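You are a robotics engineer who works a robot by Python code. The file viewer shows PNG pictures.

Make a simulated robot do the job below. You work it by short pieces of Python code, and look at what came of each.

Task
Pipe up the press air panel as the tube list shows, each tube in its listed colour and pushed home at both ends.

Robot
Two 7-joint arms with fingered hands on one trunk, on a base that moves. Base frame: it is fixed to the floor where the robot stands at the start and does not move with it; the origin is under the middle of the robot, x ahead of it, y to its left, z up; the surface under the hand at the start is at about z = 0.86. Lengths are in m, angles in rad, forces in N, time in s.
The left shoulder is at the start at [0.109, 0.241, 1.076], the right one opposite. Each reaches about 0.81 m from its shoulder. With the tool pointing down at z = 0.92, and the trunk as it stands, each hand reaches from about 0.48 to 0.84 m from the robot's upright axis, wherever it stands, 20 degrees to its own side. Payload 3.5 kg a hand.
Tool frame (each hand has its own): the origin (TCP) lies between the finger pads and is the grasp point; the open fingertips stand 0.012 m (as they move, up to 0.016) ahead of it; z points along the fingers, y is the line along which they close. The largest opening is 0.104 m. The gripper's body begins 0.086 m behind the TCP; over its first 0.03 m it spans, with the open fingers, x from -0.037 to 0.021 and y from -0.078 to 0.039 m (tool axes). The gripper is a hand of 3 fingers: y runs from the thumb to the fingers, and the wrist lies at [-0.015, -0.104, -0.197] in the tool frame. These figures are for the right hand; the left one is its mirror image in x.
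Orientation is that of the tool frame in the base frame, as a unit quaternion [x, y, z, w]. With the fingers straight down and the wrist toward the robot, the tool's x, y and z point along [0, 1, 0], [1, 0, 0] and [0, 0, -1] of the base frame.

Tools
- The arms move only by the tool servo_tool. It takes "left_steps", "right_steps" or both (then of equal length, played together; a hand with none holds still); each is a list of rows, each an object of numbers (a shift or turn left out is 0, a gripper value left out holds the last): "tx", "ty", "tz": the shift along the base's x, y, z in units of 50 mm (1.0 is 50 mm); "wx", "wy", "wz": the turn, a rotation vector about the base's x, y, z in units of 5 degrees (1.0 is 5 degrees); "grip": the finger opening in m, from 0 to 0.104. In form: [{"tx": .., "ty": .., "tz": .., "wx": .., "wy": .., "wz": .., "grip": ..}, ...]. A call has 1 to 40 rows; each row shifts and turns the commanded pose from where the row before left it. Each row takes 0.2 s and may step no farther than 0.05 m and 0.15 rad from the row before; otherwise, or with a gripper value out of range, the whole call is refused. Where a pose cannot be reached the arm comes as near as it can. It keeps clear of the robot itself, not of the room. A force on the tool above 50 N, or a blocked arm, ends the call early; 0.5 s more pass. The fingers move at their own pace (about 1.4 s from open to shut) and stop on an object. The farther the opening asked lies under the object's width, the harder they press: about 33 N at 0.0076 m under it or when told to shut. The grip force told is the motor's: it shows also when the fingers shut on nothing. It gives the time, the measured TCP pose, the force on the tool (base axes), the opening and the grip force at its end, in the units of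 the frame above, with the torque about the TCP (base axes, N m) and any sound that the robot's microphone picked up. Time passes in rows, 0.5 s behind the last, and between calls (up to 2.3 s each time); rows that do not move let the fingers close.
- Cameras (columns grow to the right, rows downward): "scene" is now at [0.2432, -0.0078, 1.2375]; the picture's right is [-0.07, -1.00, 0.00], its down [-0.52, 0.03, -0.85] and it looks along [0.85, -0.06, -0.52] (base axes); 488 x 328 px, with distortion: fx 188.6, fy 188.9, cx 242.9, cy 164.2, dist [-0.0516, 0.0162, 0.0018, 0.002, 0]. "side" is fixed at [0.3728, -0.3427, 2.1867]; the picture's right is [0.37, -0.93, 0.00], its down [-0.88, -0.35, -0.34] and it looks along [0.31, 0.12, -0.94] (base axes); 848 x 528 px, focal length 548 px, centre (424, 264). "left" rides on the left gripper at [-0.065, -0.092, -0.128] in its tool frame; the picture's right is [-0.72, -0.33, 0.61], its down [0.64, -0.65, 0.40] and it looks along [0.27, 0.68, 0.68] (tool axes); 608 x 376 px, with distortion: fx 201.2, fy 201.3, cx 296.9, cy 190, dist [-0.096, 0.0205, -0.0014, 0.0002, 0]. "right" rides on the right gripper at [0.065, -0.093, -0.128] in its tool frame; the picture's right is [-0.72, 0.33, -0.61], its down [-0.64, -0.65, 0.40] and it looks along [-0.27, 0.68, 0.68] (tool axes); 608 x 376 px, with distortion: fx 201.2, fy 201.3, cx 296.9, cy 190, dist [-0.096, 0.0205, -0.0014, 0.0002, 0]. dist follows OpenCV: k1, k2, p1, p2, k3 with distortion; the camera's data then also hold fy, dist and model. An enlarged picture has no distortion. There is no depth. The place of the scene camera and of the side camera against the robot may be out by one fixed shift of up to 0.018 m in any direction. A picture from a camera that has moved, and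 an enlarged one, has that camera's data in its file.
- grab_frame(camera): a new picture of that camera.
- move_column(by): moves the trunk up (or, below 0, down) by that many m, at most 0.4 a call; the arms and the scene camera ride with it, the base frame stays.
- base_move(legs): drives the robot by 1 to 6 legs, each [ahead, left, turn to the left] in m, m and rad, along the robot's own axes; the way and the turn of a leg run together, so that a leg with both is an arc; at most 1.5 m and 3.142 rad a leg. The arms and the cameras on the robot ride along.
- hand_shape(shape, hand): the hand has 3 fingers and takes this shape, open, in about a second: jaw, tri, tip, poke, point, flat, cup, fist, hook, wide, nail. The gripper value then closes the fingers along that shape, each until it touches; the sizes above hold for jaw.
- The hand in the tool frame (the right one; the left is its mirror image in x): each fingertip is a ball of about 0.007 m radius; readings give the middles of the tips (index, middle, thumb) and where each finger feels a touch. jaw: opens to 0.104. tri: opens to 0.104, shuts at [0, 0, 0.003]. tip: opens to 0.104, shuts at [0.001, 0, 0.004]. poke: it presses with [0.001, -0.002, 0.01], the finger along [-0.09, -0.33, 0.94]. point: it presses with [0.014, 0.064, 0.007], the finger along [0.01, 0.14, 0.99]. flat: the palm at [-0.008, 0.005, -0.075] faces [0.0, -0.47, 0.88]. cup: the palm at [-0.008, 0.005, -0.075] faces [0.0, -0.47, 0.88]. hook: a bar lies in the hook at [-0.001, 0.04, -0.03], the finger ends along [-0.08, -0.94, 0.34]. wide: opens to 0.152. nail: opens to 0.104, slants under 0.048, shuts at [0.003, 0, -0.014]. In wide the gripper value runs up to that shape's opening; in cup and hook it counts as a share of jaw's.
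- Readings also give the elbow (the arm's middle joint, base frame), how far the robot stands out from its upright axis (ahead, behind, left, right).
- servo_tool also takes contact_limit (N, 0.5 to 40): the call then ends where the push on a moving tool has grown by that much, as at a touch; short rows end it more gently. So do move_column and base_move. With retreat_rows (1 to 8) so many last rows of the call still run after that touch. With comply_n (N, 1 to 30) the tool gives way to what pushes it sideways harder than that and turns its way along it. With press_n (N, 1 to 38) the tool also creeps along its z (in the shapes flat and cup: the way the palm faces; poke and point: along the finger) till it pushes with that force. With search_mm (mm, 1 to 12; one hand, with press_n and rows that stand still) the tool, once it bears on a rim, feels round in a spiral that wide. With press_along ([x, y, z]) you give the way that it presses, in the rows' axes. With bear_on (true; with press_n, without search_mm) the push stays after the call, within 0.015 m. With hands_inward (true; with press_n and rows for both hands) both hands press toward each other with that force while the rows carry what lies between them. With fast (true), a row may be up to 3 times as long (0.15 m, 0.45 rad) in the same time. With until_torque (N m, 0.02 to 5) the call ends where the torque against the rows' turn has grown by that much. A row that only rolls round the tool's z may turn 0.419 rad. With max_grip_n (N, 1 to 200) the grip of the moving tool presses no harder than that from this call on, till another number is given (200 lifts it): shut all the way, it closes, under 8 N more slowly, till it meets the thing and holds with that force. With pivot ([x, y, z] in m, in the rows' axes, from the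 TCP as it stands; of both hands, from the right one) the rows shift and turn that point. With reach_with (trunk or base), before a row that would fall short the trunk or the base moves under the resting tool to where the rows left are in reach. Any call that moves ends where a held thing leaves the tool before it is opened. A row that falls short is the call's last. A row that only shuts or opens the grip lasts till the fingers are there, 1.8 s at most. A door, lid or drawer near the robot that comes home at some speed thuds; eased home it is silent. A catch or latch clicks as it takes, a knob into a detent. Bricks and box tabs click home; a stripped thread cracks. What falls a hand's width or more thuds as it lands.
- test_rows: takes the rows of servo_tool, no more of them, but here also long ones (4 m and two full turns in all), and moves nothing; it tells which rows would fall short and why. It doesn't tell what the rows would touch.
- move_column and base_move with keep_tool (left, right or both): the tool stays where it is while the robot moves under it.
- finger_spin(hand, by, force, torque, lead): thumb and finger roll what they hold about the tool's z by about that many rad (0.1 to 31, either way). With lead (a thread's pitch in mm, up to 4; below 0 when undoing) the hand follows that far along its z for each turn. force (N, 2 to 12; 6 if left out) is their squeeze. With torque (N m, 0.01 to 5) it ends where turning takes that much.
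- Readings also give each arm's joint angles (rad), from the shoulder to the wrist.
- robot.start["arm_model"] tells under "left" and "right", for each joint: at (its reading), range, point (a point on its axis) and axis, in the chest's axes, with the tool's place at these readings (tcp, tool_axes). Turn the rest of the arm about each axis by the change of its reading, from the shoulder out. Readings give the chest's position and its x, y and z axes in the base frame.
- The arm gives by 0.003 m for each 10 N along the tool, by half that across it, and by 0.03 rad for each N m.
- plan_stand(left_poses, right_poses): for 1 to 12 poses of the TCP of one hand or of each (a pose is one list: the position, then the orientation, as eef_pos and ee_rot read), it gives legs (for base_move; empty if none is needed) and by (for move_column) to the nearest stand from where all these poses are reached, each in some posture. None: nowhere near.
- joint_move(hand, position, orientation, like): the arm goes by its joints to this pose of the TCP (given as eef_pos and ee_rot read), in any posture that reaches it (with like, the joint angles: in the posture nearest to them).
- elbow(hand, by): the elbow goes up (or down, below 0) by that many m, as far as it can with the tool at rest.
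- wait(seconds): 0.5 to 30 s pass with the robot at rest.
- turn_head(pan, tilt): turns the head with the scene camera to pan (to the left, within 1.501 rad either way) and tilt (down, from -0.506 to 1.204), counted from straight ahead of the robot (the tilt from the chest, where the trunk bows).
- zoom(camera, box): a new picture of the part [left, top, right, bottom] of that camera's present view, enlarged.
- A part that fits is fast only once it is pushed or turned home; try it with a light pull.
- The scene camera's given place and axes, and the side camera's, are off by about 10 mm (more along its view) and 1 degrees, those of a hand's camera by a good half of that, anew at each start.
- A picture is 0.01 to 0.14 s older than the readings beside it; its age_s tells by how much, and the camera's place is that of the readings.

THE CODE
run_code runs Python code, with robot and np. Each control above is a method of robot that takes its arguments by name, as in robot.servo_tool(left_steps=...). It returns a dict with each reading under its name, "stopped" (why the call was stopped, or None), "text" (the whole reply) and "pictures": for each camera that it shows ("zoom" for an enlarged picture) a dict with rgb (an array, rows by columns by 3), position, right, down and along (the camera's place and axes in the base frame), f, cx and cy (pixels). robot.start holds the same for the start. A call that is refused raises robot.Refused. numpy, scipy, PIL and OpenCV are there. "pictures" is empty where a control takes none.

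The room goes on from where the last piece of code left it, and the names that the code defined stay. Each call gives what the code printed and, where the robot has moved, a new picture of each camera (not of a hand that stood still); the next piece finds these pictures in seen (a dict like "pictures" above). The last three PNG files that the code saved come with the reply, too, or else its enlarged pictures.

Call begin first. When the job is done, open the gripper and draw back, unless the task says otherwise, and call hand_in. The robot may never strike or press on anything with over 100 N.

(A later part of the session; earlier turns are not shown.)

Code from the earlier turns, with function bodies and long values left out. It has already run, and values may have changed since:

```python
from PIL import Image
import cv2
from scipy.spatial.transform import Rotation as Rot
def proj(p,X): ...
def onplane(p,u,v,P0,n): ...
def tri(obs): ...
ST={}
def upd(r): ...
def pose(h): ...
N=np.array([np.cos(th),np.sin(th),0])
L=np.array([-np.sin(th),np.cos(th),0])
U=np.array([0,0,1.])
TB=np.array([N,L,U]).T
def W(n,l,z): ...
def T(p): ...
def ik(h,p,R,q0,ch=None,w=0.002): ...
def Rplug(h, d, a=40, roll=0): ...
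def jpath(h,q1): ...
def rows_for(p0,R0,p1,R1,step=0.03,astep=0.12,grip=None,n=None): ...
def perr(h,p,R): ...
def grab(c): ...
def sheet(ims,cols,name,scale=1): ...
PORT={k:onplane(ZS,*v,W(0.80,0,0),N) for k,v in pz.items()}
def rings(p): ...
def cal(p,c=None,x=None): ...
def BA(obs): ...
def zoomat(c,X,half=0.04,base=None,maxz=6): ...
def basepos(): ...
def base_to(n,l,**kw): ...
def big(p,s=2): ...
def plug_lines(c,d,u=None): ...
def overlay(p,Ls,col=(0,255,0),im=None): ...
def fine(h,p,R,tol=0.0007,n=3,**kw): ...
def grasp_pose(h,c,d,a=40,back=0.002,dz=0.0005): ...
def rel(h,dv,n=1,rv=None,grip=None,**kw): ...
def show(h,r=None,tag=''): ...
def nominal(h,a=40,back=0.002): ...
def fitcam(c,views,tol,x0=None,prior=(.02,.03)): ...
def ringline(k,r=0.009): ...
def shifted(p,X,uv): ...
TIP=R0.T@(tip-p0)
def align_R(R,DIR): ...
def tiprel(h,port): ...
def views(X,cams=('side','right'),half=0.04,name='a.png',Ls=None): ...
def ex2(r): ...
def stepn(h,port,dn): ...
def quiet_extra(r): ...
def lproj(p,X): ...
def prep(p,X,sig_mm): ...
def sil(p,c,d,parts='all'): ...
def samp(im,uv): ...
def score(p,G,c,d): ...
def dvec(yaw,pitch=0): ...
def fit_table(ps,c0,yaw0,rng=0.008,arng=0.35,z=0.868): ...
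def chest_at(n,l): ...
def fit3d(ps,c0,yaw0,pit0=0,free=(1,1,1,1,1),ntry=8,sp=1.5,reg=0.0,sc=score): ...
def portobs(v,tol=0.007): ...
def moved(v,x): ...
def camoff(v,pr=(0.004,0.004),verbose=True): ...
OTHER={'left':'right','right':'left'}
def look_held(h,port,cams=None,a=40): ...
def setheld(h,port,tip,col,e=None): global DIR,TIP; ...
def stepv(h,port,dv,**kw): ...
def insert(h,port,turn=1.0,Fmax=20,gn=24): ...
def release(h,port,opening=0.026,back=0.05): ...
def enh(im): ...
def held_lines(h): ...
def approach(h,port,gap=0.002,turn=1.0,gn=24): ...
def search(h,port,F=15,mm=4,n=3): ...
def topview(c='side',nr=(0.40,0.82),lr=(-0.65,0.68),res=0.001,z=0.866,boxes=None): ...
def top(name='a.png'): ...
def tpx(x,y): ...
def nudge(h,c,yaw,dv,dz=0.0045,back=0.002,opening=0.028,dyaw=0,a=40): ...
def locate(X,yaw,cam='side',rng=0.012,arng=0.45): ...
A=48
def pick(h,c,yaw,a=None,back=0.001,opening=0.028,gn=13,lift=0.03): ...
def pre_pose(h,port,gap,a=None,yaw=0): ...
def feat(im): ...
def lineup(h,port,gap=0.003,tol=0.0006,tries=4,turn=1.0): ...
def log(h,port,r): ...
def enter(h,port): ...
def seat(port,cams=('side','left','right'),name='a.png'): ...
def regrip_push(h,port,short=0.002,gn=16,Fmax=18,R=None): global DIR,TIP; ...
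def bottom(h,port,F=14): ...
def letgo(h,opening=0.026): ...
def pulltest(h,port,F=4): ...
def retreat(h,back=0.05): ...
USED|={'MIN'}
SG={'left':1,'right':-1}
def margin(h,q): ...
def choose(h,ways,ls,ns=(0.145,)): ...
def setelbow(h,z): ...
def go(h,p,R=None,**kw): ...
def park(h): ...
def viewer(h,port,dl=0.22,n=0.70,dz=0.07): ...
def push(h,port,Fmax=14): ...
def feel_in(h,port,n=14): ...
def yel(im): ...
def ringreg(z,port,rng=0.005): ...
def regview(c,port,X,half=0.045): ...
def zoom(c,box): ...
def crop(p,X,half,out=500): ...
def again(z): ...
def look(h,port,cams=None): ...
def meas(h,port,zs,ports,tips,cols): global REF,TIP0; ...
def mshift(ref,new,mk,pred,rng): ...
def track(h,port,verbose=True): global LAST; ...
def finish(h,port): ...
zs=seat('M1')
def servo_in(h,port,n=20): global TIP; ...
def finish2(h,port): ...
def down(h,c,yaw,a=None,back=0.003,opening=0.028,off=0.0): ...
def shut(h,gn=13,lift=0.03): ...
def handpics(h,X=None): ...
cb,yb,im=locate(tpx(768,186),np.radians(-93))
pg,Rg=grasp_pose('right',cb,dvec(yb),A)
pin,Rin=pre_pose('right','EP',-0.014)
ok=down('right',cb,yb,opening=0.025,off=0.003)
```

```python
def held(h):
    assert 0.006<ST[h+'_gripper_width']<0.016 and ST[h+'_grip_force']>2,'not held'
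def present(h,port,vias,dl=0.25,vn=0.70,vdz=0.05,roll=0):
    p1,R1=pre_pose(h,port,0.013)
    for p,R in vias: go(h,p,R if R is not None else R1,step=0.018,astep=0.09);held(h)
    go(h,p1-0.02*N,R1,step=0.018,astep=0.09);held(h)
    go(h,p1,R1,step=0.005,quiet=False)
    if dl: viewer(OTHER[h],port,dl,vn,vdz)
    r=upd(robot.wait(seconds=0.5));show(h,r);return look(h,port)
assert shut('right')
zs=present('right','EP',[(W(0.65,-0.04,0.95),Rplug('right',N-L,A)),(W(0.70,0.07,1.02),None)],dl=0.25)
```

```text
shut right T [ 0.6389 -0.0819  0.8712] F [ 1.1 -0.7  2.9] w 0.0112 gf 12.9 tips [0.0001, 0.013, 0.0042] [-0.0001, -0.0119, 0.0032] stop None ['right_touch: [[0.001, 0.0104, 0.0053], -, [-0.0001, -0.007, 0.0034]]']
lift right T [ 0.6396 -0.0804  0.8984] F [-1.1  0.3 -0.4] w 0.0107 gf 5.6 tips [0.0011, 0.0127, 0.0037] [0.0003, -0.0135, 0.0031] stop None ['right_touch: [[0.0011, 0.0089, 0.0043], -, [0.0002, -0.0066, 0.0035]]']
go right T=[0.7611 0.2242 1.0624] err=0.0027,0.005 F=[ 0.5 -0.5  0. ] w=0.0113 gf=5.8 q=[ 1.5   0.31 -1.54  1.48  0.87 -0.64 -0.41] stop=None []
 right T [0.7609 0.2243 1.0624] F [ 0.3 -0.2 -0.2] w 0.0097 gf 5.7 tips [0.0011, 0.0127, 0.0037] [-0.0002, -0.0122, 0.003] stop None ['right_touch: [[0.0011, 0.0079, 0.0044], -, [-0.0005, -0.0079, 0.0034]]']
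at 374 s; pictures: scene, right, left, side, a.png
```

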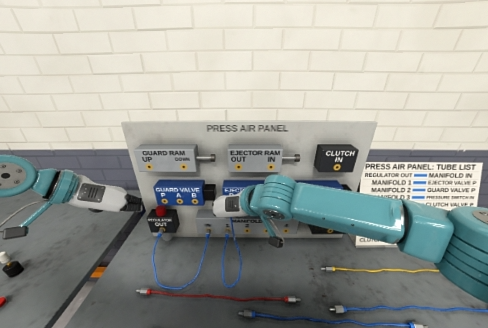

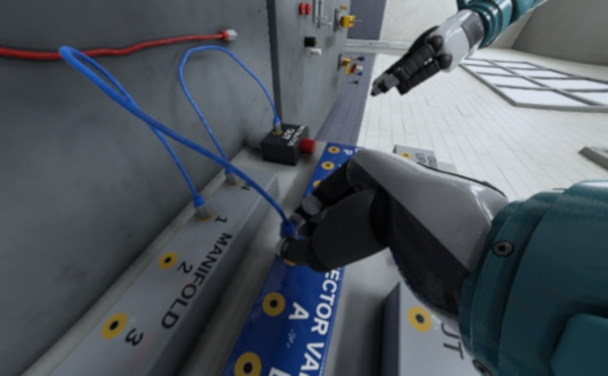

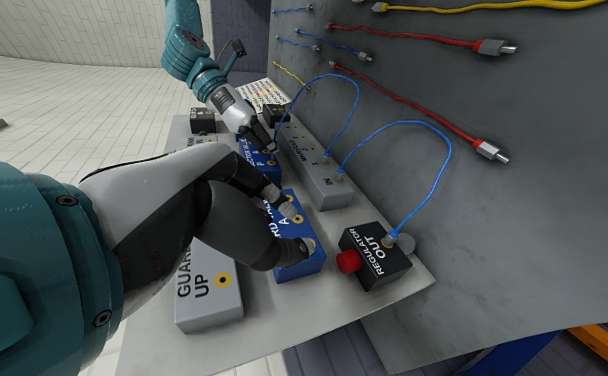

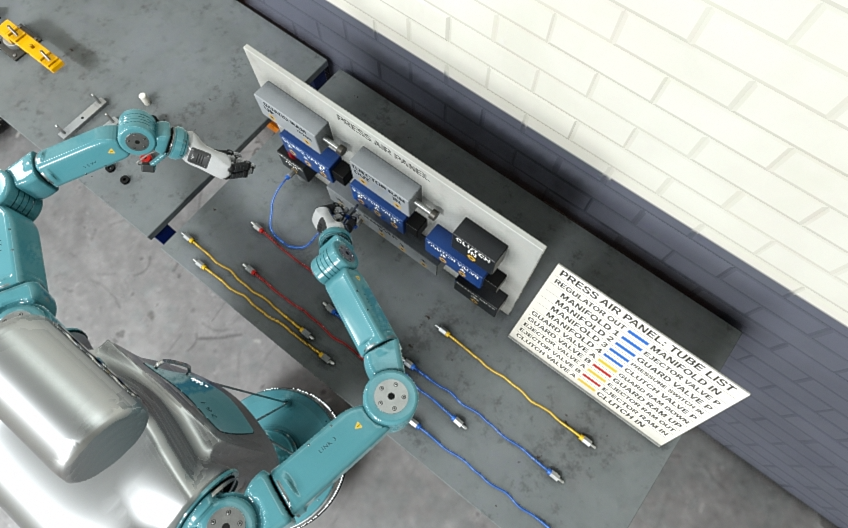

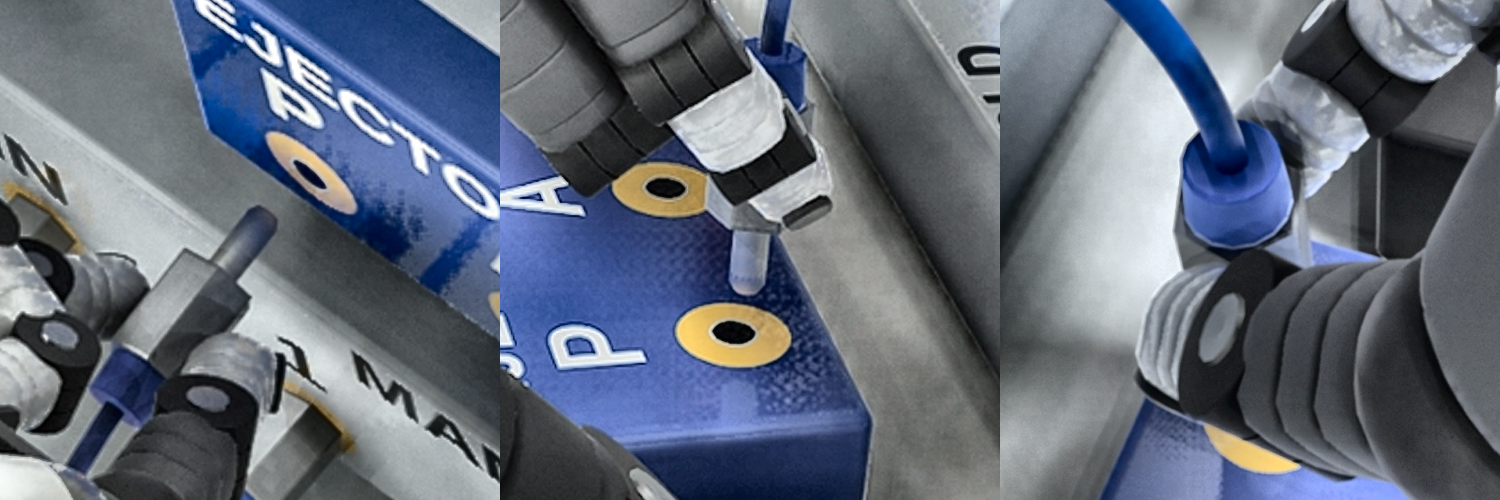

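```python
def seat(port,cams=('side','left','right'),name='a.png'):
    X=PORT[port]-0.01*N;zs=[crop(zoomat(c,X,0.03),X,0.03,400) for c in cams]
    sheet([enh(z['rgb']) for z in zs],len(cams),name);return zs
meas('right','EP',zs,[(310,172),(233,332),None],[(264,213),(247,287),None],[(112,410),(272,50),(232,156)])
ok=finish('right','EP');print(ok)
zs=seat('EP')
```

```text
tip-port [-0.01    0.0018 -0.0014] len 0.0419 yaw,pitch [3.2 3.2] TIP [-0.0177  0.0018  0.023 ] (array([0.0001, 0.0001]), array([0.0003, 0.0006, 0.0004]))
   seen [-10.    1.8  -1.4] read [-10.    1.8  -1.4] [1.0, 1, 1.0, 1.0] 0.0 F [ 0.3 -0.2 -0.2] 0.0097 5.7
   seen [-1.4  0.3  0.8] read [-2.6  0.7  0.7] [0.94, 1, 0.8, 0.97] 0.3 F [-0.3  0.  -0.4] 0.0097 6.5
   seen [-2.5  0.3 -0.4] read [-3.4  2.1  0.1] [0.96, 1, 0.82, 0.97] 0.2 F [-0.6 -1.  -0.8] 0.0097 5.8
   seen [-0.7  0.2 -0.7] read [ 0.2  0.7 -0.3] [0.68, 1, 0.71, 0.98] 0.6 F [-0.1  0.1 -0.4] 0.0089 5.8
   seen [-1.7 -1.  -0.6] read [-2.2 -0.3  1.9] [0.67, 1, 0.74, 0.97] 0.5 F [ 0.1 -0.3  0.5] 0.0109 6.0
   seen [-2.1 -0.3 -0.5] read [-2.4  0.1  1.9] [0.67, 1, 0.76, 0.98] 0.5 F [ 0.2 -0.7 -0.2] 0.0109 5.8
   seen [-0.6 -0.1  0.6] read [-0.9  0.3  1.7] [0.69, 1, 0.73, 0.97] 0.6 F [ 0.3 -1.1  0. ] 0.0109 6.0
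   seen [2.4 1.3 0.4] read [1.6 1.8 0.7] [0.67, 1, 0.68, 0.95] 0.7 F [-1.3  1.2 -0.5] 0.011 6.1
   seen [3.6 1.1 0.6] read [3.9 0.9 1. ] [0.73, 1, 0.64, 0.94] 0.7 F [-0.8  1.3 -0.8] 0.011 5.8
   [5.7 0.6 1.3] [-3.5  0.3 -1.4] 0.011 15.0  
   [7.8 0.7 0. ] [-6.4  0.3 -1. ] 0.0099 14.9  
   [ 8.8 -0.2  0.6] [-8.2  1.1 -0.3] 0.0099 14.8  
   [ 9.5  1.9 -1.2] [-9.   0.4 -1.1] 0.0099 14.8  
   [11.1  1.5 -0.1] [-11.2  -0.8   1. ] 0.0099 15.2  
   [14.1  1.   0.7] [-8.6 -0.5  0.1] 0.0099 15.2  ['heard: snap']
push: snap
open right T [0.7833 0.2233 1.0644] F [-0.4 -1.2 -0.2] w 0.0244 gf 0.1 tips [-0.0001, 0.02, 0.0036] [0.0007, -0.0211, 0.0033] stop None []
at right T [0.775  0.2233 1.063 ] F [0.3 0.9 0.4] w 0.0244 gf 0.1 tips [-0.0001, 0.02, 0.0036] [0.0007, -0.0211, 0.0033] stop None []
   aim [0.7753 0.2244 1.0642]
shut right T [0.7752 0.2235 1.0634] F [-2.6 -0.3  0. ] w 0.0104 gf 13.3 tips [0.0031, 0.0094, 0.0048] [0.001, -0.0099, 0.0024] stop None ['right_touch: [[0.0018, 0.0052, 0.0025], -, [-0.0005, -0.0056, 0.0039]]']
   [11.9  2.   0.5] [-5.5 -0.5  0.6] 0.0087 16.4  
   [13.3  1.6  0.3] [-11.2  -0.7  -0.2] 0.0088 16.2  
   [13.7  2.   0.4] [-13.5  -1.4  -0.7] 0.0089 16.5  
open right T [0.7737 0.225  1.0644] F [-0.3  0.3  0.1] w 0.026 gf 0.1 tips [0.0004, 0.0203, 0.0037] [0.0006, -0.0205, 0.0034] stop None []
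   pull [(-0.3, 3.9), (-1.2, 5.1)]  
back right T [0.7473 0.2267 1.11  ] F [ 0.2 -0.  -1.2] w 0.0243 gf 0.1 tips [0.0004, 0.0195, 0.0042] [0.0004, -0.0213, 0.0029] stop None []
True
at 399 s; pictures: scene, right, side, a.png
```

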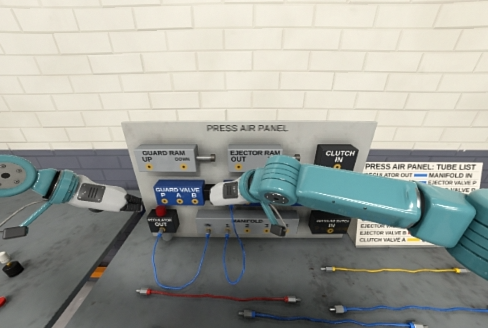

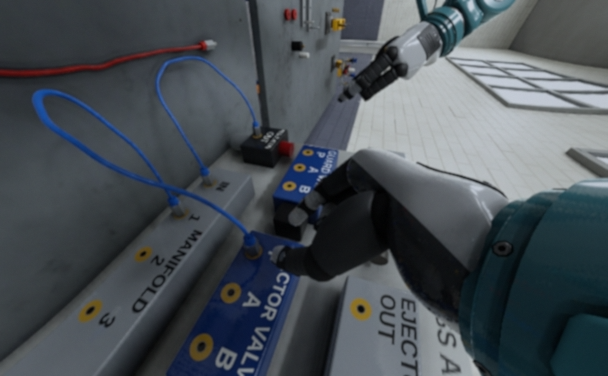

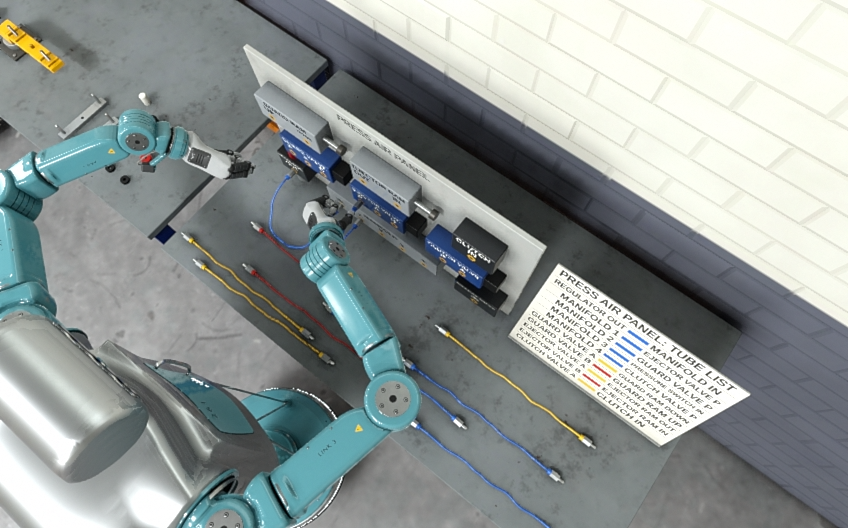

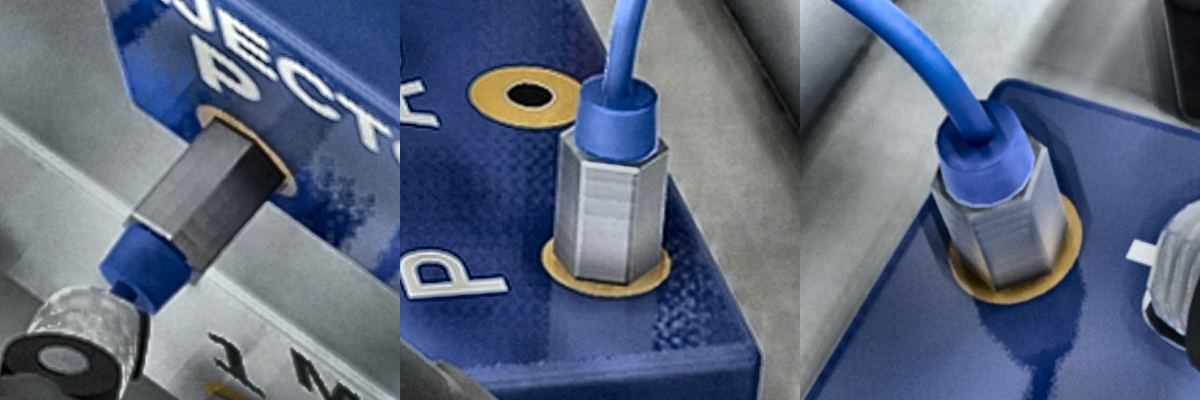

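```python
go('right',W(0.68,0.10,1.15));park('right');park('left')
vs=[cal(zoom('side',[240,150,420,290])),cal(zoom('scene',[120,170,320,310])),cal(grab('right')),cal(grab('left'))]
def cmask(im,col):
    im=im.astype(int);r,g,b=im[...,0],im[...,1],im[...,2]
    if col=='blue': return (b>r+45)&(b>g+20)
    if col=='red': return (r>g+45)&(r>b+45)&(g<0.55*r)
    return (r>b+55)&(g>b+45)
def carve(vs,col,nr,lr,zr,res=0.003,need=None):
    g=np.stack(np.meshgrid(np.arange(*nr,res),np.arange(*lr,res),np.arange(*zr,res),indexing='ij'),-1).reshape(-1,3);X=g@TB.T;cnt=np.zeros(len(g),int)
    for v in vs:
        D=cv2.distanceTransform((~cmask(v['rgb'],col)).astype(np.uint8),cv2.DIST_L2,3);uv=proj(v,X) if v.get('dist') is not None else lproj(v,X)
        ok=(uv[:,0]>=0)&(uv[:,0]<D.shape[1]-1)&(uv[:,1]>=0)&(uv[:,1]<D.shape[0]-1);d=np.full(len(g),1e9);d[ok]=D[np.round(uv[ok,1]).astype(int),np.round(uv[ok,0]).astype(int)]
        cnt+=d*np.linalg.norm(X-v['position'],axis=1)/v['f']<0.003
    return g[cnt>=(need or len(vs))]
P=carve([vs[0],vs[1],vs[2]],'blue',(0.56,0.77),(0.14,0.5),(0.86,1.08))
im=np.full((500,1300,3),255,np.uint8)
for n_,l_,z_ in P:
    col=tuple(int(x) for x in cv2.applyColorMap(np.uint8([[np.clip((z_-0.86)/0.22*255,0,255)]]),cv2.COLORMAP_JET)[0,0][::-1])
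    cv2.circle(im,(int((0.5-l_)*2000),int((0.8-n_)*2000)),2,col,-1)
    if l_<0.28: cv2.circle(im,(760+int((n_-0.55)*2000),int((1.1-z_)*2000)),2,col,-1)
for k in np.arange(0.2,0.51,0.1): cv2.putText(im,f'l{k:.1f}',(int((0.5-k)*2000),495),0,0.5,(0,0,0))
for k in(0.6,0.7): cv2.putText(im,f'n{k}',(0,int((0.8-k)*2000)),0,0.5,(0,0,0));cv2.putText(im,f'|n{k}',(760+int((k-0.55)*2000),495),0,0.5,(0,0,0))
for k in(0.9,1.0): cv2.putText(im,f'_z{k}',(740,int((1.1-k)*2000)),0,0.5,(0,0,0))
Image.fromarray(im).save('b.png');top()
```

```text
at 406 s; pictures: scene, right, left, side, b.png, a.png
```

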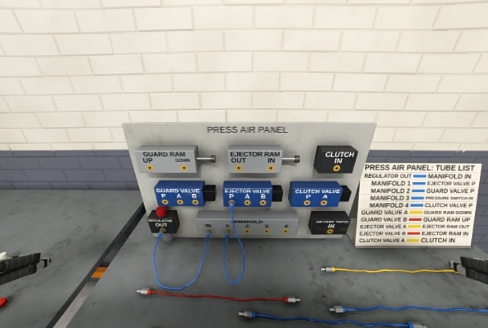

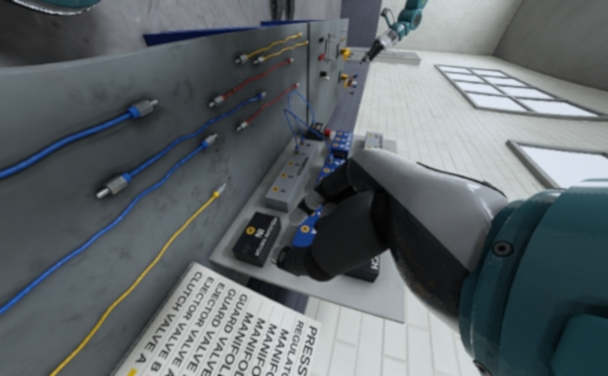

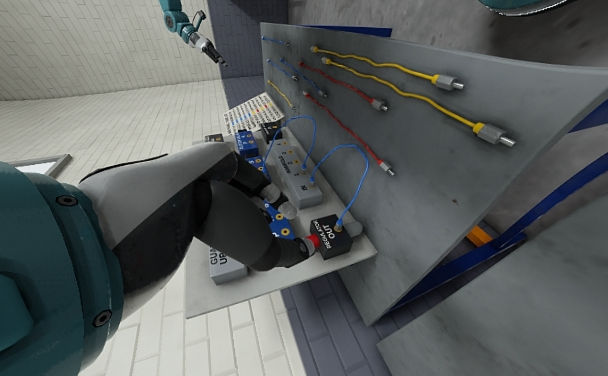

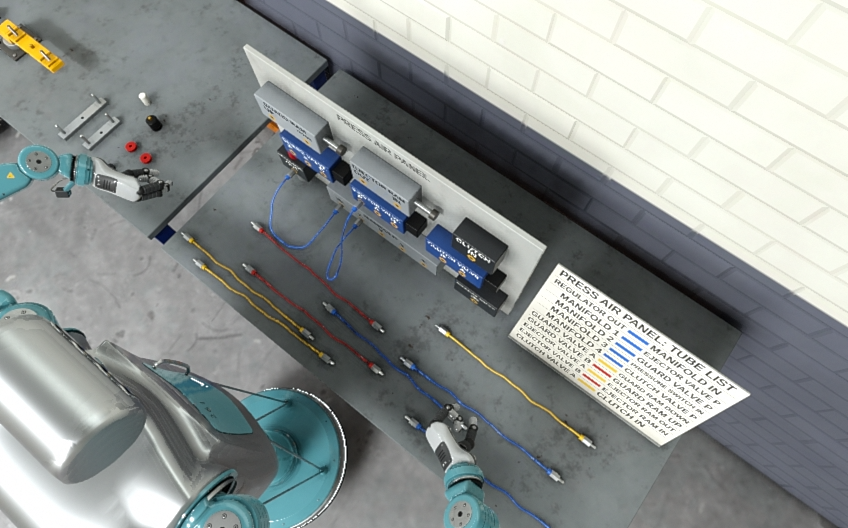

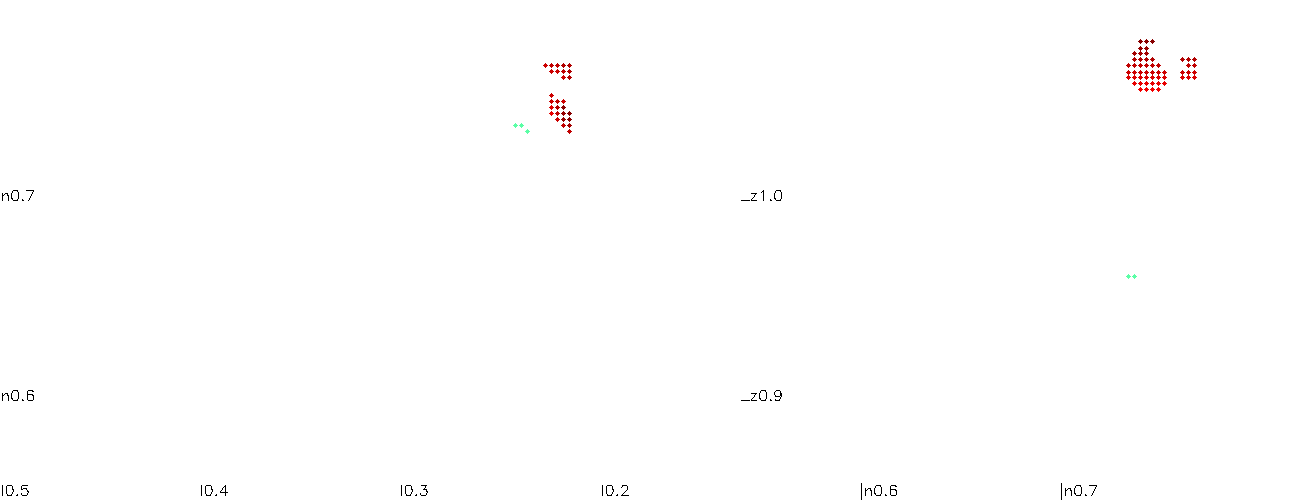

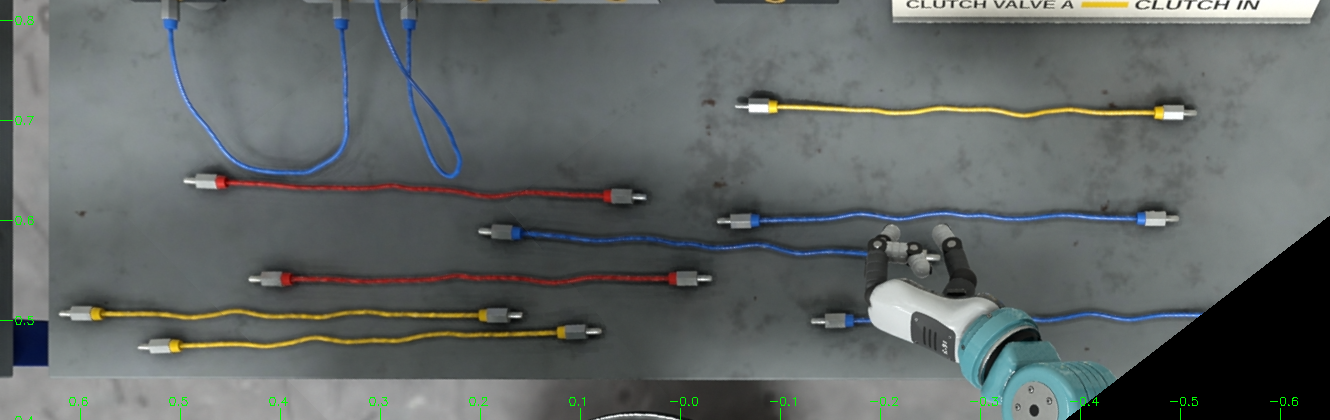

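```python
S={c:cal(grab(c)) for c in('scene','side','left','right')}
def rayline(p,u,v,n_):
    return T(onplane(p,u,v,W(n_,0,0),N))
for nm,ob in {'loop2 tip':[('scene',234,285),('side',333,280),('left',308,117)],'loop1 tip':[('scene',180,291),('side',293,247),('left',355,147)]}.items():
    X,e=tri([(S[c],u,v) for c,u,v in ob]);print(nm,T(X),e)
for uv in[(283,131),(288,121),(300,116),(313,121),(316,135),(313,152)]:
    print(uv,T(onplane(S['left'],*uv,W(0,0.215,0),L)))
cl,yl,im1=locate(tpx(499,232),np.radians(88))
pgl,Rgl=grasp_pose('left',cl,dvec(yl),A);pgr,Rgr=grasp_pose('right',W(0.564,-0.238,0.868),-L,A)
choose('left',[(pgl+0.05*U,Rgl),(pgl,Rgl),(W(0.58,0.19,0.95),Rplug('left',N+L,A))],(-0.07,-0.03,0.01),ns=(0.09,0.145))
choose('right',[(pgr+0.05*U,Rgr),(pgr,Rgr),(W(0.58,-0.2,0.95),Rplug('right',N-L,A))],(-0.07,-0.03,0.01),ns=(0.09,0.145))
```

```text
loop2 tip [0.6377 0.2066 0.9147] [0.0065 0.0054 0.003 ]
loop1 tip [0.6507 0.3662 0.8615] [0.0074 0.0052 0.0035]
(283, 131) [0.6638 0.215  0.993 ]
(288, 121) [0.6374 0.215  0.9785]
(300, 116) [0.6279 0.215  0.9449]
(313, 121) [0.6469 0.215  0.9059]
(316, 135) [0.6914 0.215  0.893 ]
(313, 152) [0.7482 0.215  0.8983]
plug [0.5879 0.1764 0.868 ] 86.8 0.99
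base 0.09 -0.07 err 0.3085 margins [0.02 0.02 0.02] q_end [ 0.05 -0.27  0.32  2.16 -2.84  1.12  1.54]
base 0.09 -0.03 err 0.3323 margins [0.02 0.02 0.02] q_end [ 0.54  0.8  -0.73  2.13 -2.84  1.19  2.98]
base 0.09 0.01 err 0.2124 margins [0.02 0.02 0.02] q_end [ 0.62  0.71 -0.8   2.11 -2.84  1.27  2.98]
base 0.145 -0.07 err 0.1254 margins [0.02 0.02 0.02] q_end [-1.13  2.55  0.32  2.36 -0.08 -1.29  1.43]
base 0.145 -0.03 err 0.31 margins [0.02 0.02 0.02] q_end [ 2.22  1.8  -2.55  2.49 -2.58  0.62  2.98]
base 0.145 0.01 err 0.3371 margins [0.02 0.02 0.02] q_end [ 2.22  1.75 -2.55  2.49 -2.54  0.59  2.98]
base 0.09 -0.07 err 0.0001 margins [0.02 0.12 0.46] q_end [ 1.39  0.53 -1.94  2.06  0.11 -1.46  0.8 ]
base 0.09 -0.03 err 0.0001 margins [0.05 0.15 0.4 ] q_end [ 1.38  0.67 -1.93  2.11  0.06 -1.39  0.77]
base 0.09 0.01 err 0.0001 margins [0.11 0.2  0.36] q_end [ 1.42  0.8  -1.99  2.15  0.03 -1.3   0.78]
base 0.145 -0.07 err 0.0107 margins [0.02 0.1  0.19] q_end [ 1.72  0.29 -2.37  2.22  0.24 -1.58  1.29]
base 0.145 -0.03 err 0.0059 margins [0.02 0.1  0.17] q_end [ 1.7   0.46 -2.4   2.28  0.12 -1.54  1.22]
base 0.145 0.01 err 0.0005 margins [0.02 0.1  0.19] q_end [ 1.64  0.69 -2.35  2.33 -0.01 -1.47  1.06]
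at 406 s; pictures: 819_zoom.png
```

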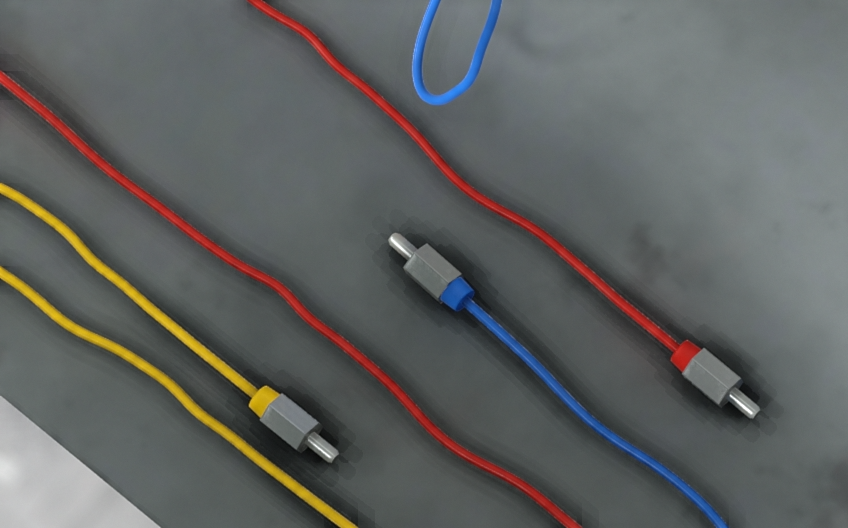

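```python
print(ST['left_joint angles'],ST['right_joint angles'])
QN=[0.7,1.2,-0.7,2.0,0.6,-0.9,-0.3]
def reset(h):
    b,_=basepos();p=W(0.58,b[1]+SG[h]*0.42,1.08);R=Rplug(h,N+SG[h]*0.6*L,A)
    q,e=ik(h,p,R,QN);P=jpath(h,q);print(h,'path n',P[:,0].max().round(2),'z',P[:,2].min().round(2),q.round(2),round(e,4))
    assert P[:,0].max()<0.70 and P[:,2].min()>0.95 and e<0.002
    r=upd(robot.joint_move(hand=h,position=list(map(float,p)),orientation=list(map(float,Rot.from_matrix(R).as_quat())),like=list(map(float,q))));print('  ',np.round(r[h+'_joint angles'],2),r['stopped'] or '')
reset('left');reset('right')
choose('left',[(pgl+0.05*U,Rgl),(pgl,Rgl),(W(0.58,0.19,0.95),Rplug('left',N+L,A))],(-0.07,-0.03,0.01),ns=(0.06,0.10))
choose('right',[(pgr+0.05*U,Rgr),(pgr,Rgr),(W(0.58,-0.2,0.95),Rplug('right',N-L,A))],(-0.07,-0.03,0.01),ns=(0.06,0.10))
```

```text
[1.262, 1.833, -1.367, 1.99, -0.641, 0.689, 0.915] [1.59, 1.833, -1.62, 1.988, 2.372, -0.749, -2.121]
left path n 0.61 z 1.08 [ 0.75  1.85 -1.01  2.27  0.72 -0.28 -0.15] 0.0
   [ 0.74  1.85 -1.    2.27  0.7  -0.27 -0.14] 
right path n 0.58 z 1.06 [ 0.77  1.85 -1.03  2.28  0.7  -0.29 -0.13] 0.0
   [ 0.75  1.86 -1.    2.28  0.72 -0.29 -0.13] 
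base 0.06 -0.07 err 0.0 margins [0.25 0.36 0.45] q_end [ 0.86  0.94 -1.26  2.06  0.03 -1.1   0.29]
base 0.06 -0.03 err 0.0 margins [0.21 0.33 0.46] q_end [ 0.88  0.82 -1.28  2.05  0.01 -1.2   0.29]
base 0.06 0.01 err 0.0 margins [0.18 0.3  0.49] q_end [ 0.9   0.69 -1.31  2.02 -0.02 -1.3   0.29]
base 0.1 -0.07 err 0.0 margins [0.15 0.27 0.31] q_end [ 0.81  1.01 -1.29  2.2  -0.04 -1.17  0.36]
base 0.1 -0.03 err 0.0 margins [0.11 0.22 0.32] q_end [ 0.83  0.87 -1.32  2.19 -0.06 -1.29  0.34]
base 0.1 0.01 err 0.0 margins [0.07 0.19 0.35] q_end [ 0.86  0.74 -1.35  2.16 -0.08 -1.39  0.34]
base 0.06 -0.07 err 0.0 margins [0.08 0.2  0.55] q_end [ 0.93  0.55 -1.35  1.96 -0.04 -1.39  0.31]
base 0.06 -0.03 err 0.0 margins [0.11 0.23 0.5 ] q_end [ 0.91  0.67 -1.33  2.01 -0.02 -1.32  0.31]
base 0.06 0.01 err 0.0 margins [0.16 0.27 0.46] q_end [ 0.9   0.8  -1.31  2.05  0.   -1.23  0.31]
base 0.1 -0.07 err 0.0 margins [0.02 0.14 0.42] q_end [ 0.74  0.54 -1.22  2.1  -0.16 -1.47  0.21]
base 0.1 -0.03 err 0.0 margins [0.02 0.14 0.36] q_end [ 0.82  0.7  -1.31  2.15 -0.09 -1.41  0.31]
base 0.1 0.01 err 0.0 margins [0.06 0.17 0.32] q_end [ 0.86  0.85 -1.35  2.19 -0.06 -1.32  0.36]
at 411 s; pictures: scene, right, left, side
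```

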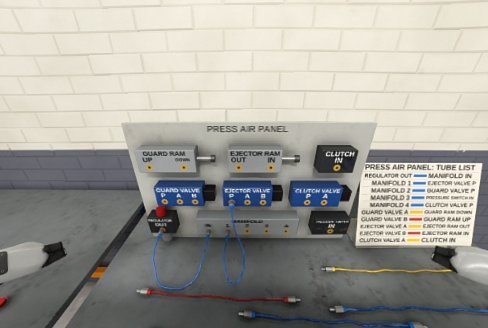

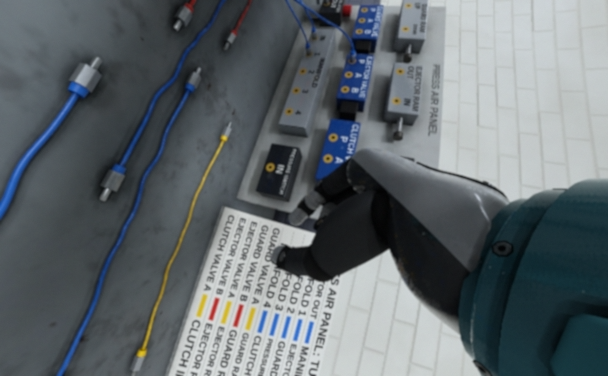

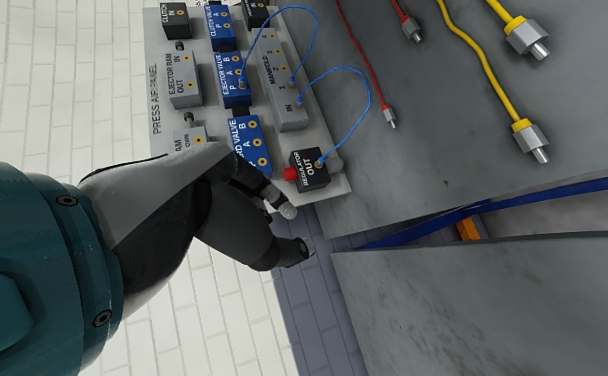

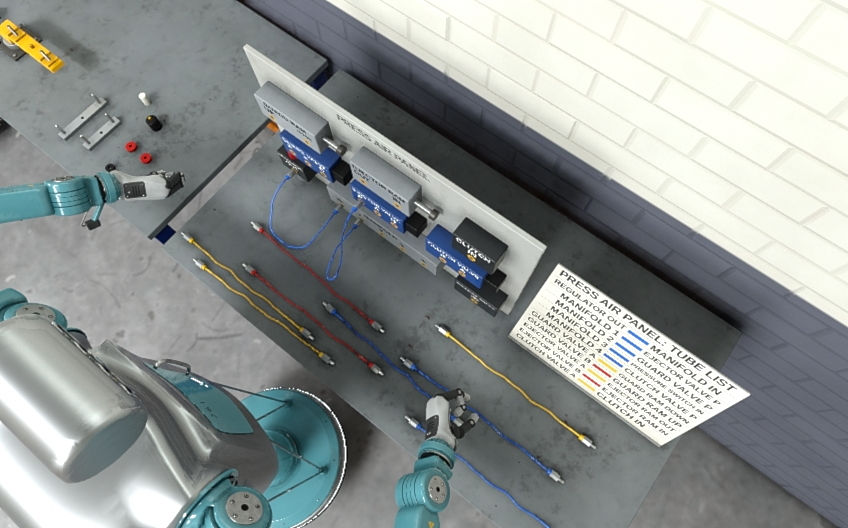

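```python
base_to(0.06,-0.01)
cl,yl,im1=locate(tpx(501,232),np.radians(88),rng=0.008,arng=0.2);cr,yr,im2=locate(tpx(918,257),np.radians(-92),rng=0.008,arng=0.2)
sheet([im1,im2],2,'b.png',0.8)
pgl,Rgl=grasp_pose('left',cl,dvec(yl),A)
go('left',W(0.54,0.22,0.99),Rplug('left',0.5*N+L,A))
go('left',pgl+0.05*U,Rgl,quiet=False)
ok=down('left',cl,yl);print(ok);handpics('left',cl)
```

```text
base (array([ 0.0623, -0.0138]), 0.0050000000000000044) None []
plug [0.588  0.1766 0.868 ] 86.5 0.94
plug [ 0.5638 -0.2361  0.868 ] -93.1 1.05
go left T=[0.5888 0.1713 0.9188] err=0.0023,0.006 F=[ 0.2 -0.8 -0.6] w=0.0287 gf=0.1 q=[ 0.89  0.26 -1.23  1.52 -0.16 -1.81  0.6 ] stop=None []
down left T [0.5862 0.1709 0.8705] F [0.7 0.3 1.1] w 0.0304 gf 0.1 tips [0.0004, 0.0207, 0.0034] [-0.0002, -0.022, 0.002] stop None ['left_touch: [-, -, [-0.0045, -0.0255, 0.0116]]']
   aim [0.5876 0.1713 0.8708]
True
at 422 s; pictures: scene, right, left, side, b.png, a.png
```

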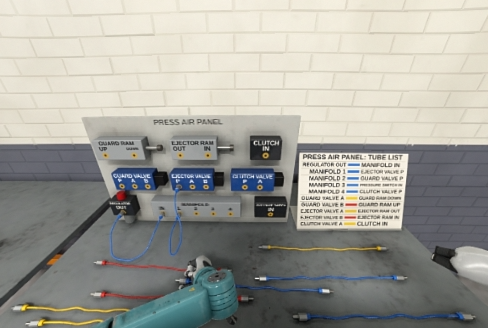

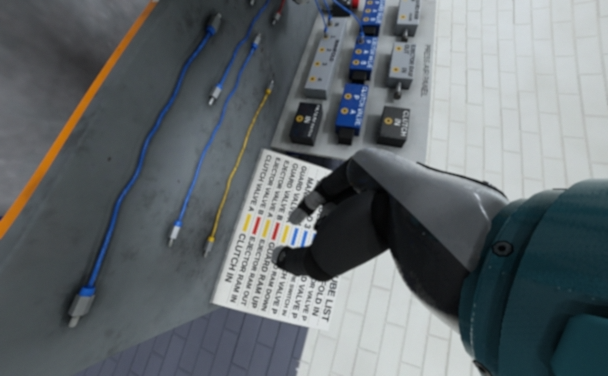

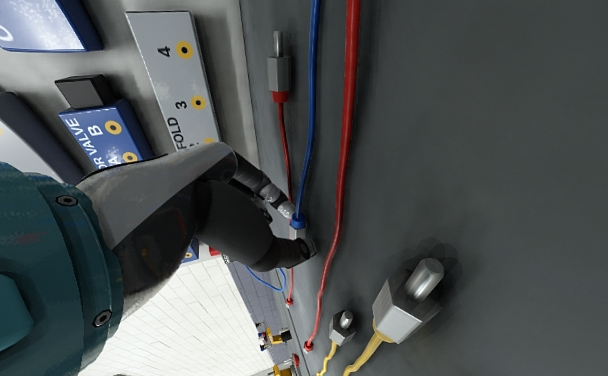

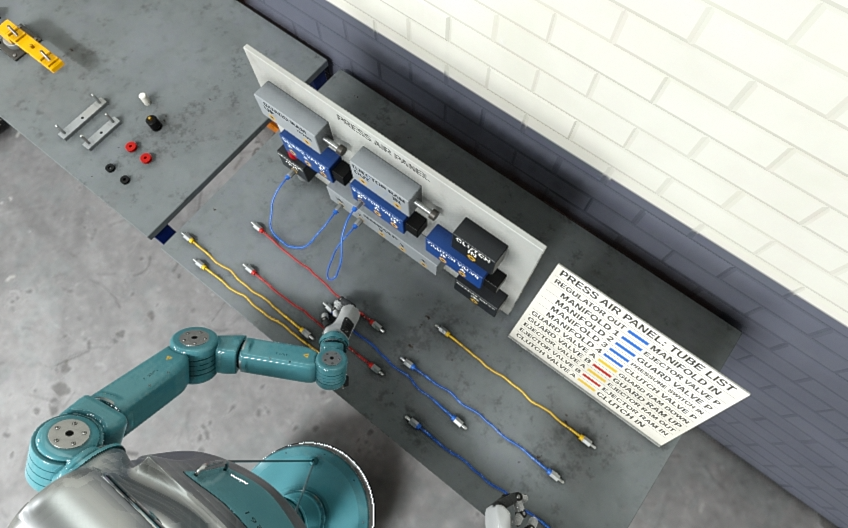

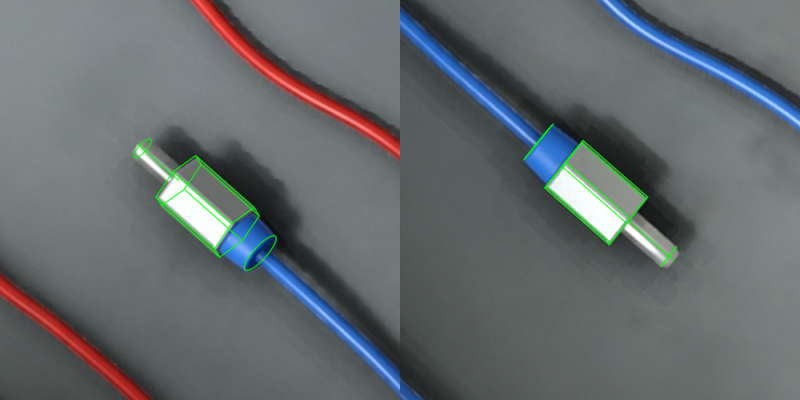

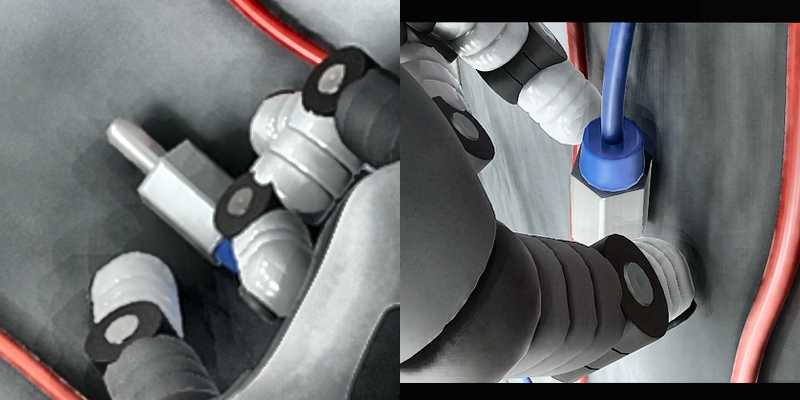

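```python
assert shut('left')
go('left',W(0.585,0.165,0.94),Rplug('left',N+L,A),step=0.015,astep=0.09);held('left')
cr,yr,im2=locate(cr+0.01*L,yr,rng=0.016,arng=0.3)
Image.fromarray(im2).save('b.png');top()
```

```text
shut left T [0.586  0.1709 0.8702] F [-0.1 -1.   0.5] w 0.0137 gf 6.1 tips [-0.0012, 0.0116, 0.0044] [-0.0004, -0.0138, 0.0028] stop None ['left_touch: [[-0.0005, 0.0081, 0.0057], -, [-0.0005, -0.0096, 0.0027]]']
lift left T [0.5864 0.1706 0.8998] F [ 0.1  0.3 -2.2] w 0.0138 gf 5.7 tips [-0.0012, 0.0116, 0.0044] [-0.0004, -0.0138, 0.0028] stop None ['left_touch: [[-0.001, 0.0069, 0.0042], -, [0.0005, -0.0091, 0.0029]]']
plug [ 0.5633 -0.2199  0.868 ] -87.0 1.03
at 427 s; pictures: scene, left, side, b.png, a.png
```

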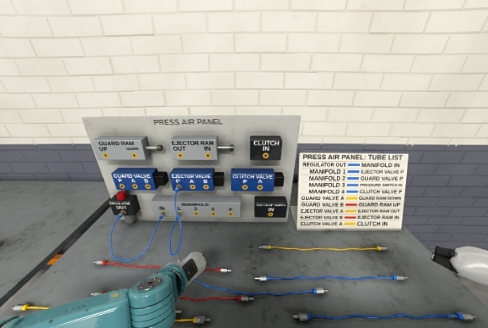

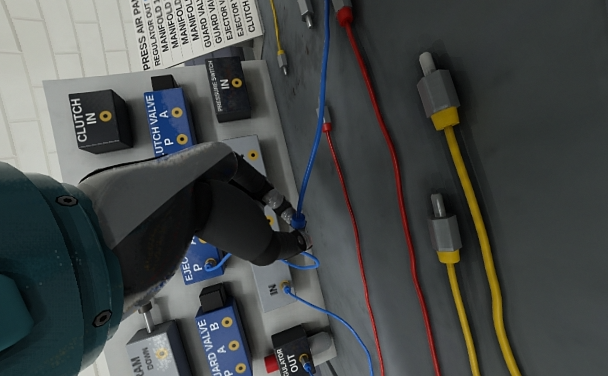

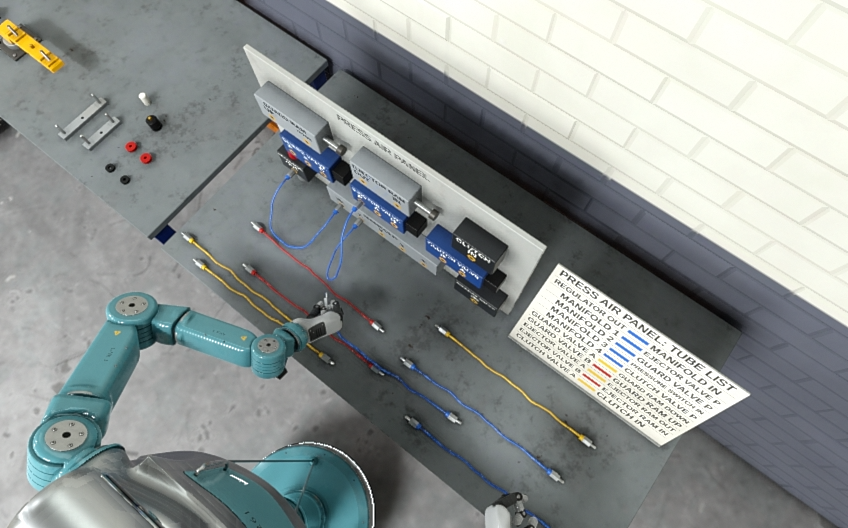

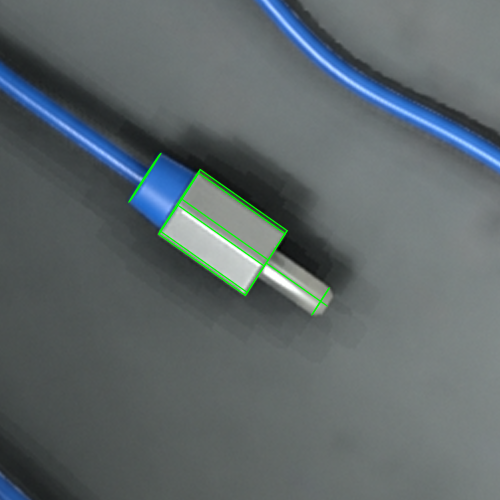

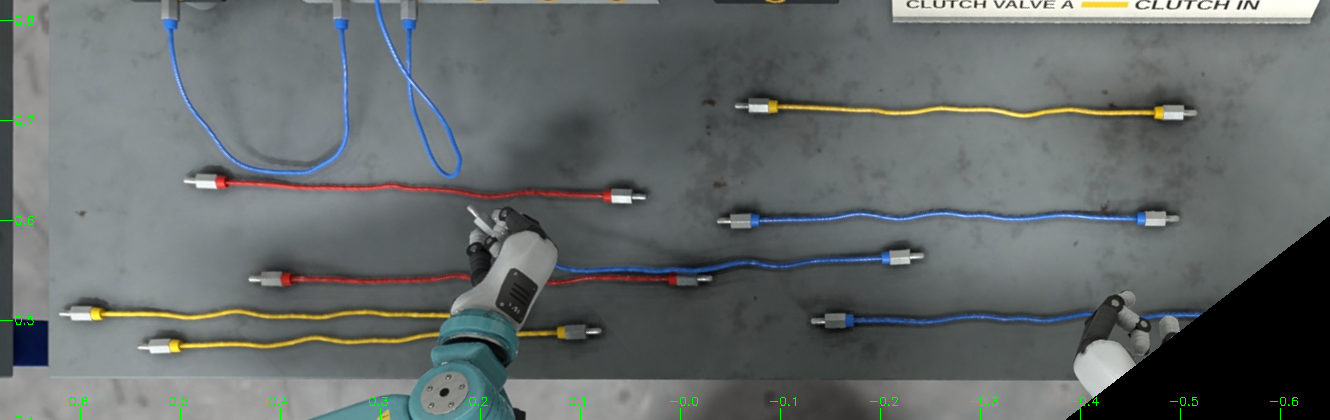

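```python
def go2(pl,Rl,pr,Rr,step=0.018,astep=0.09,chk=True):
    (a,Ra),(b,Rb)=pose('left'),pose('right')
    n=max(len(rows_for(a,Ra,pl,Rl,step,astep)),len(rows_for(b,Rb,pr,Rr,step,astep)));assert n<=40
    r=upd(robot.servo_tool(left_steps=rows_for(a,Ra,pl,Rl,n=n),right_steps=rows_for(b,Rb,pr,Rr,n=n)))
    el,er=perr('left',pl,Rl),perr('right',pr,Rr)
    print('go2',T(pose('left')[0]).round(3),T(pose('right')[0]).round(3),'F',T(r['left_ft_force']).round(1),T(r['right_ft_force']).round(1),'w',r['left_gripper_width'],r['right_gripper_width'],r['stopped'] or '',ex2(r) or '')
    if r['stopped'] or max(el[0],er[0])>0.015: raise RuntimeError('short')
    if chk: held('left');held('right')
pgr,Rgr=grasp_pose('right',cr,dvec(yr),A)
go('right',W(0.54,-0.27,0.99),Rplug('right',0.5*N-L,A))
go('right',pgr+0.05*U,Rgr,quiet=False)
assert down('right',cr,yr)
assert shut('right')
go2(W(0.575,0.16,0.99),Rplug('left',N+0.8*L,A),W(0.575,-0.18,0.97),Rplug('right',N-0.8*L,A))
go2(W(0.59,0.14,1.06),Rplug('left',N+0.3*L,A),W(0.59,-0.15,1.04),Rplug('right',N-0.3*L,A))
print(ST['left_joint angles'],ST['right_joint angles'])
```

```text
go right T=[ 0.5628 -0.2172  0.921 ] err=0.0017,0.007 F=[-0.5 -0.5  0. ] w=0.0243 gf=0.0 q=[ 0.86  0.37 -1.25  1.68 -0.16 -1.88  0.63] stop=None []
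down right T [ 0.5633 -0.2154  0.8708] F [0.3 0.4 1.1] w 0.0274 gf 0.1 tips [0.0001, 0.0213, 0.0039] [0.0008, -0.0222, 0.0026] stop None ['left_touch: [[-0.0017, 0.0068, 0.0038], -, [0.0002, -0.0095, 0.0033]]', 'right_touch: [[0.0029, 0.0228, 0.0131], -, -]']
   aim [ 0.563  -0.2147  0.8708]
shut right T [ 0.5629 -0.2152  0.8709] F [-0.1  0.2  1.5] w 0.0104 gf 5.8 tips [0.0008, 0.0109, 0.0042] [0.0003, -0.015, 0.0028] stop None ['left_touch: [[-0.0007, 0.0059, 0.0045], -, [0.0002, -0.0086, 0.0035]]', 'right_touch: [[0.0002, 0.0079, 0.0064], -, [0.0008, -0.0101, 0.0028]]']
lift right T [ 0.563  -0.2142  0.902 ] F [ 0.8 -0.1 -1.2] w 0.0103 gf 5.6 tips [0.0008, 0.0109, 0.0042] [0.0003, -0.015, 0.0028] stop None ['left_touch: [[-0.0014, 0.0075, 0.0039], -, [-0.0003, -0.009, 0.0031]]', 'right_touch: [[-0.0002, 0.0061, 0.0043], -, [0.0009, -0.0102, 0.003]]']
go2 [0.575 0.16  0.992] [ 0.576 -0.18   0.969] F [-0.6 -0.6 -0.3] [ 0.2 -0.3 -0.7] w 0.0138 0.0103  
go2 [0.589 0.14  1.061] [ 0.589 -0.15   1.04 ] F [ 0.   0.3 -0.4] [0. 0. 0.] w 0.0127 0.0103  
[1.204, 0.902, -1.285, 2.152, 0.565, -0.923, -0.162] [1.187, 0.873, -1.339, 2.142, 0.463, -0.927, -0.082]
at 441 s; pictures: scene, right, left, side
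```

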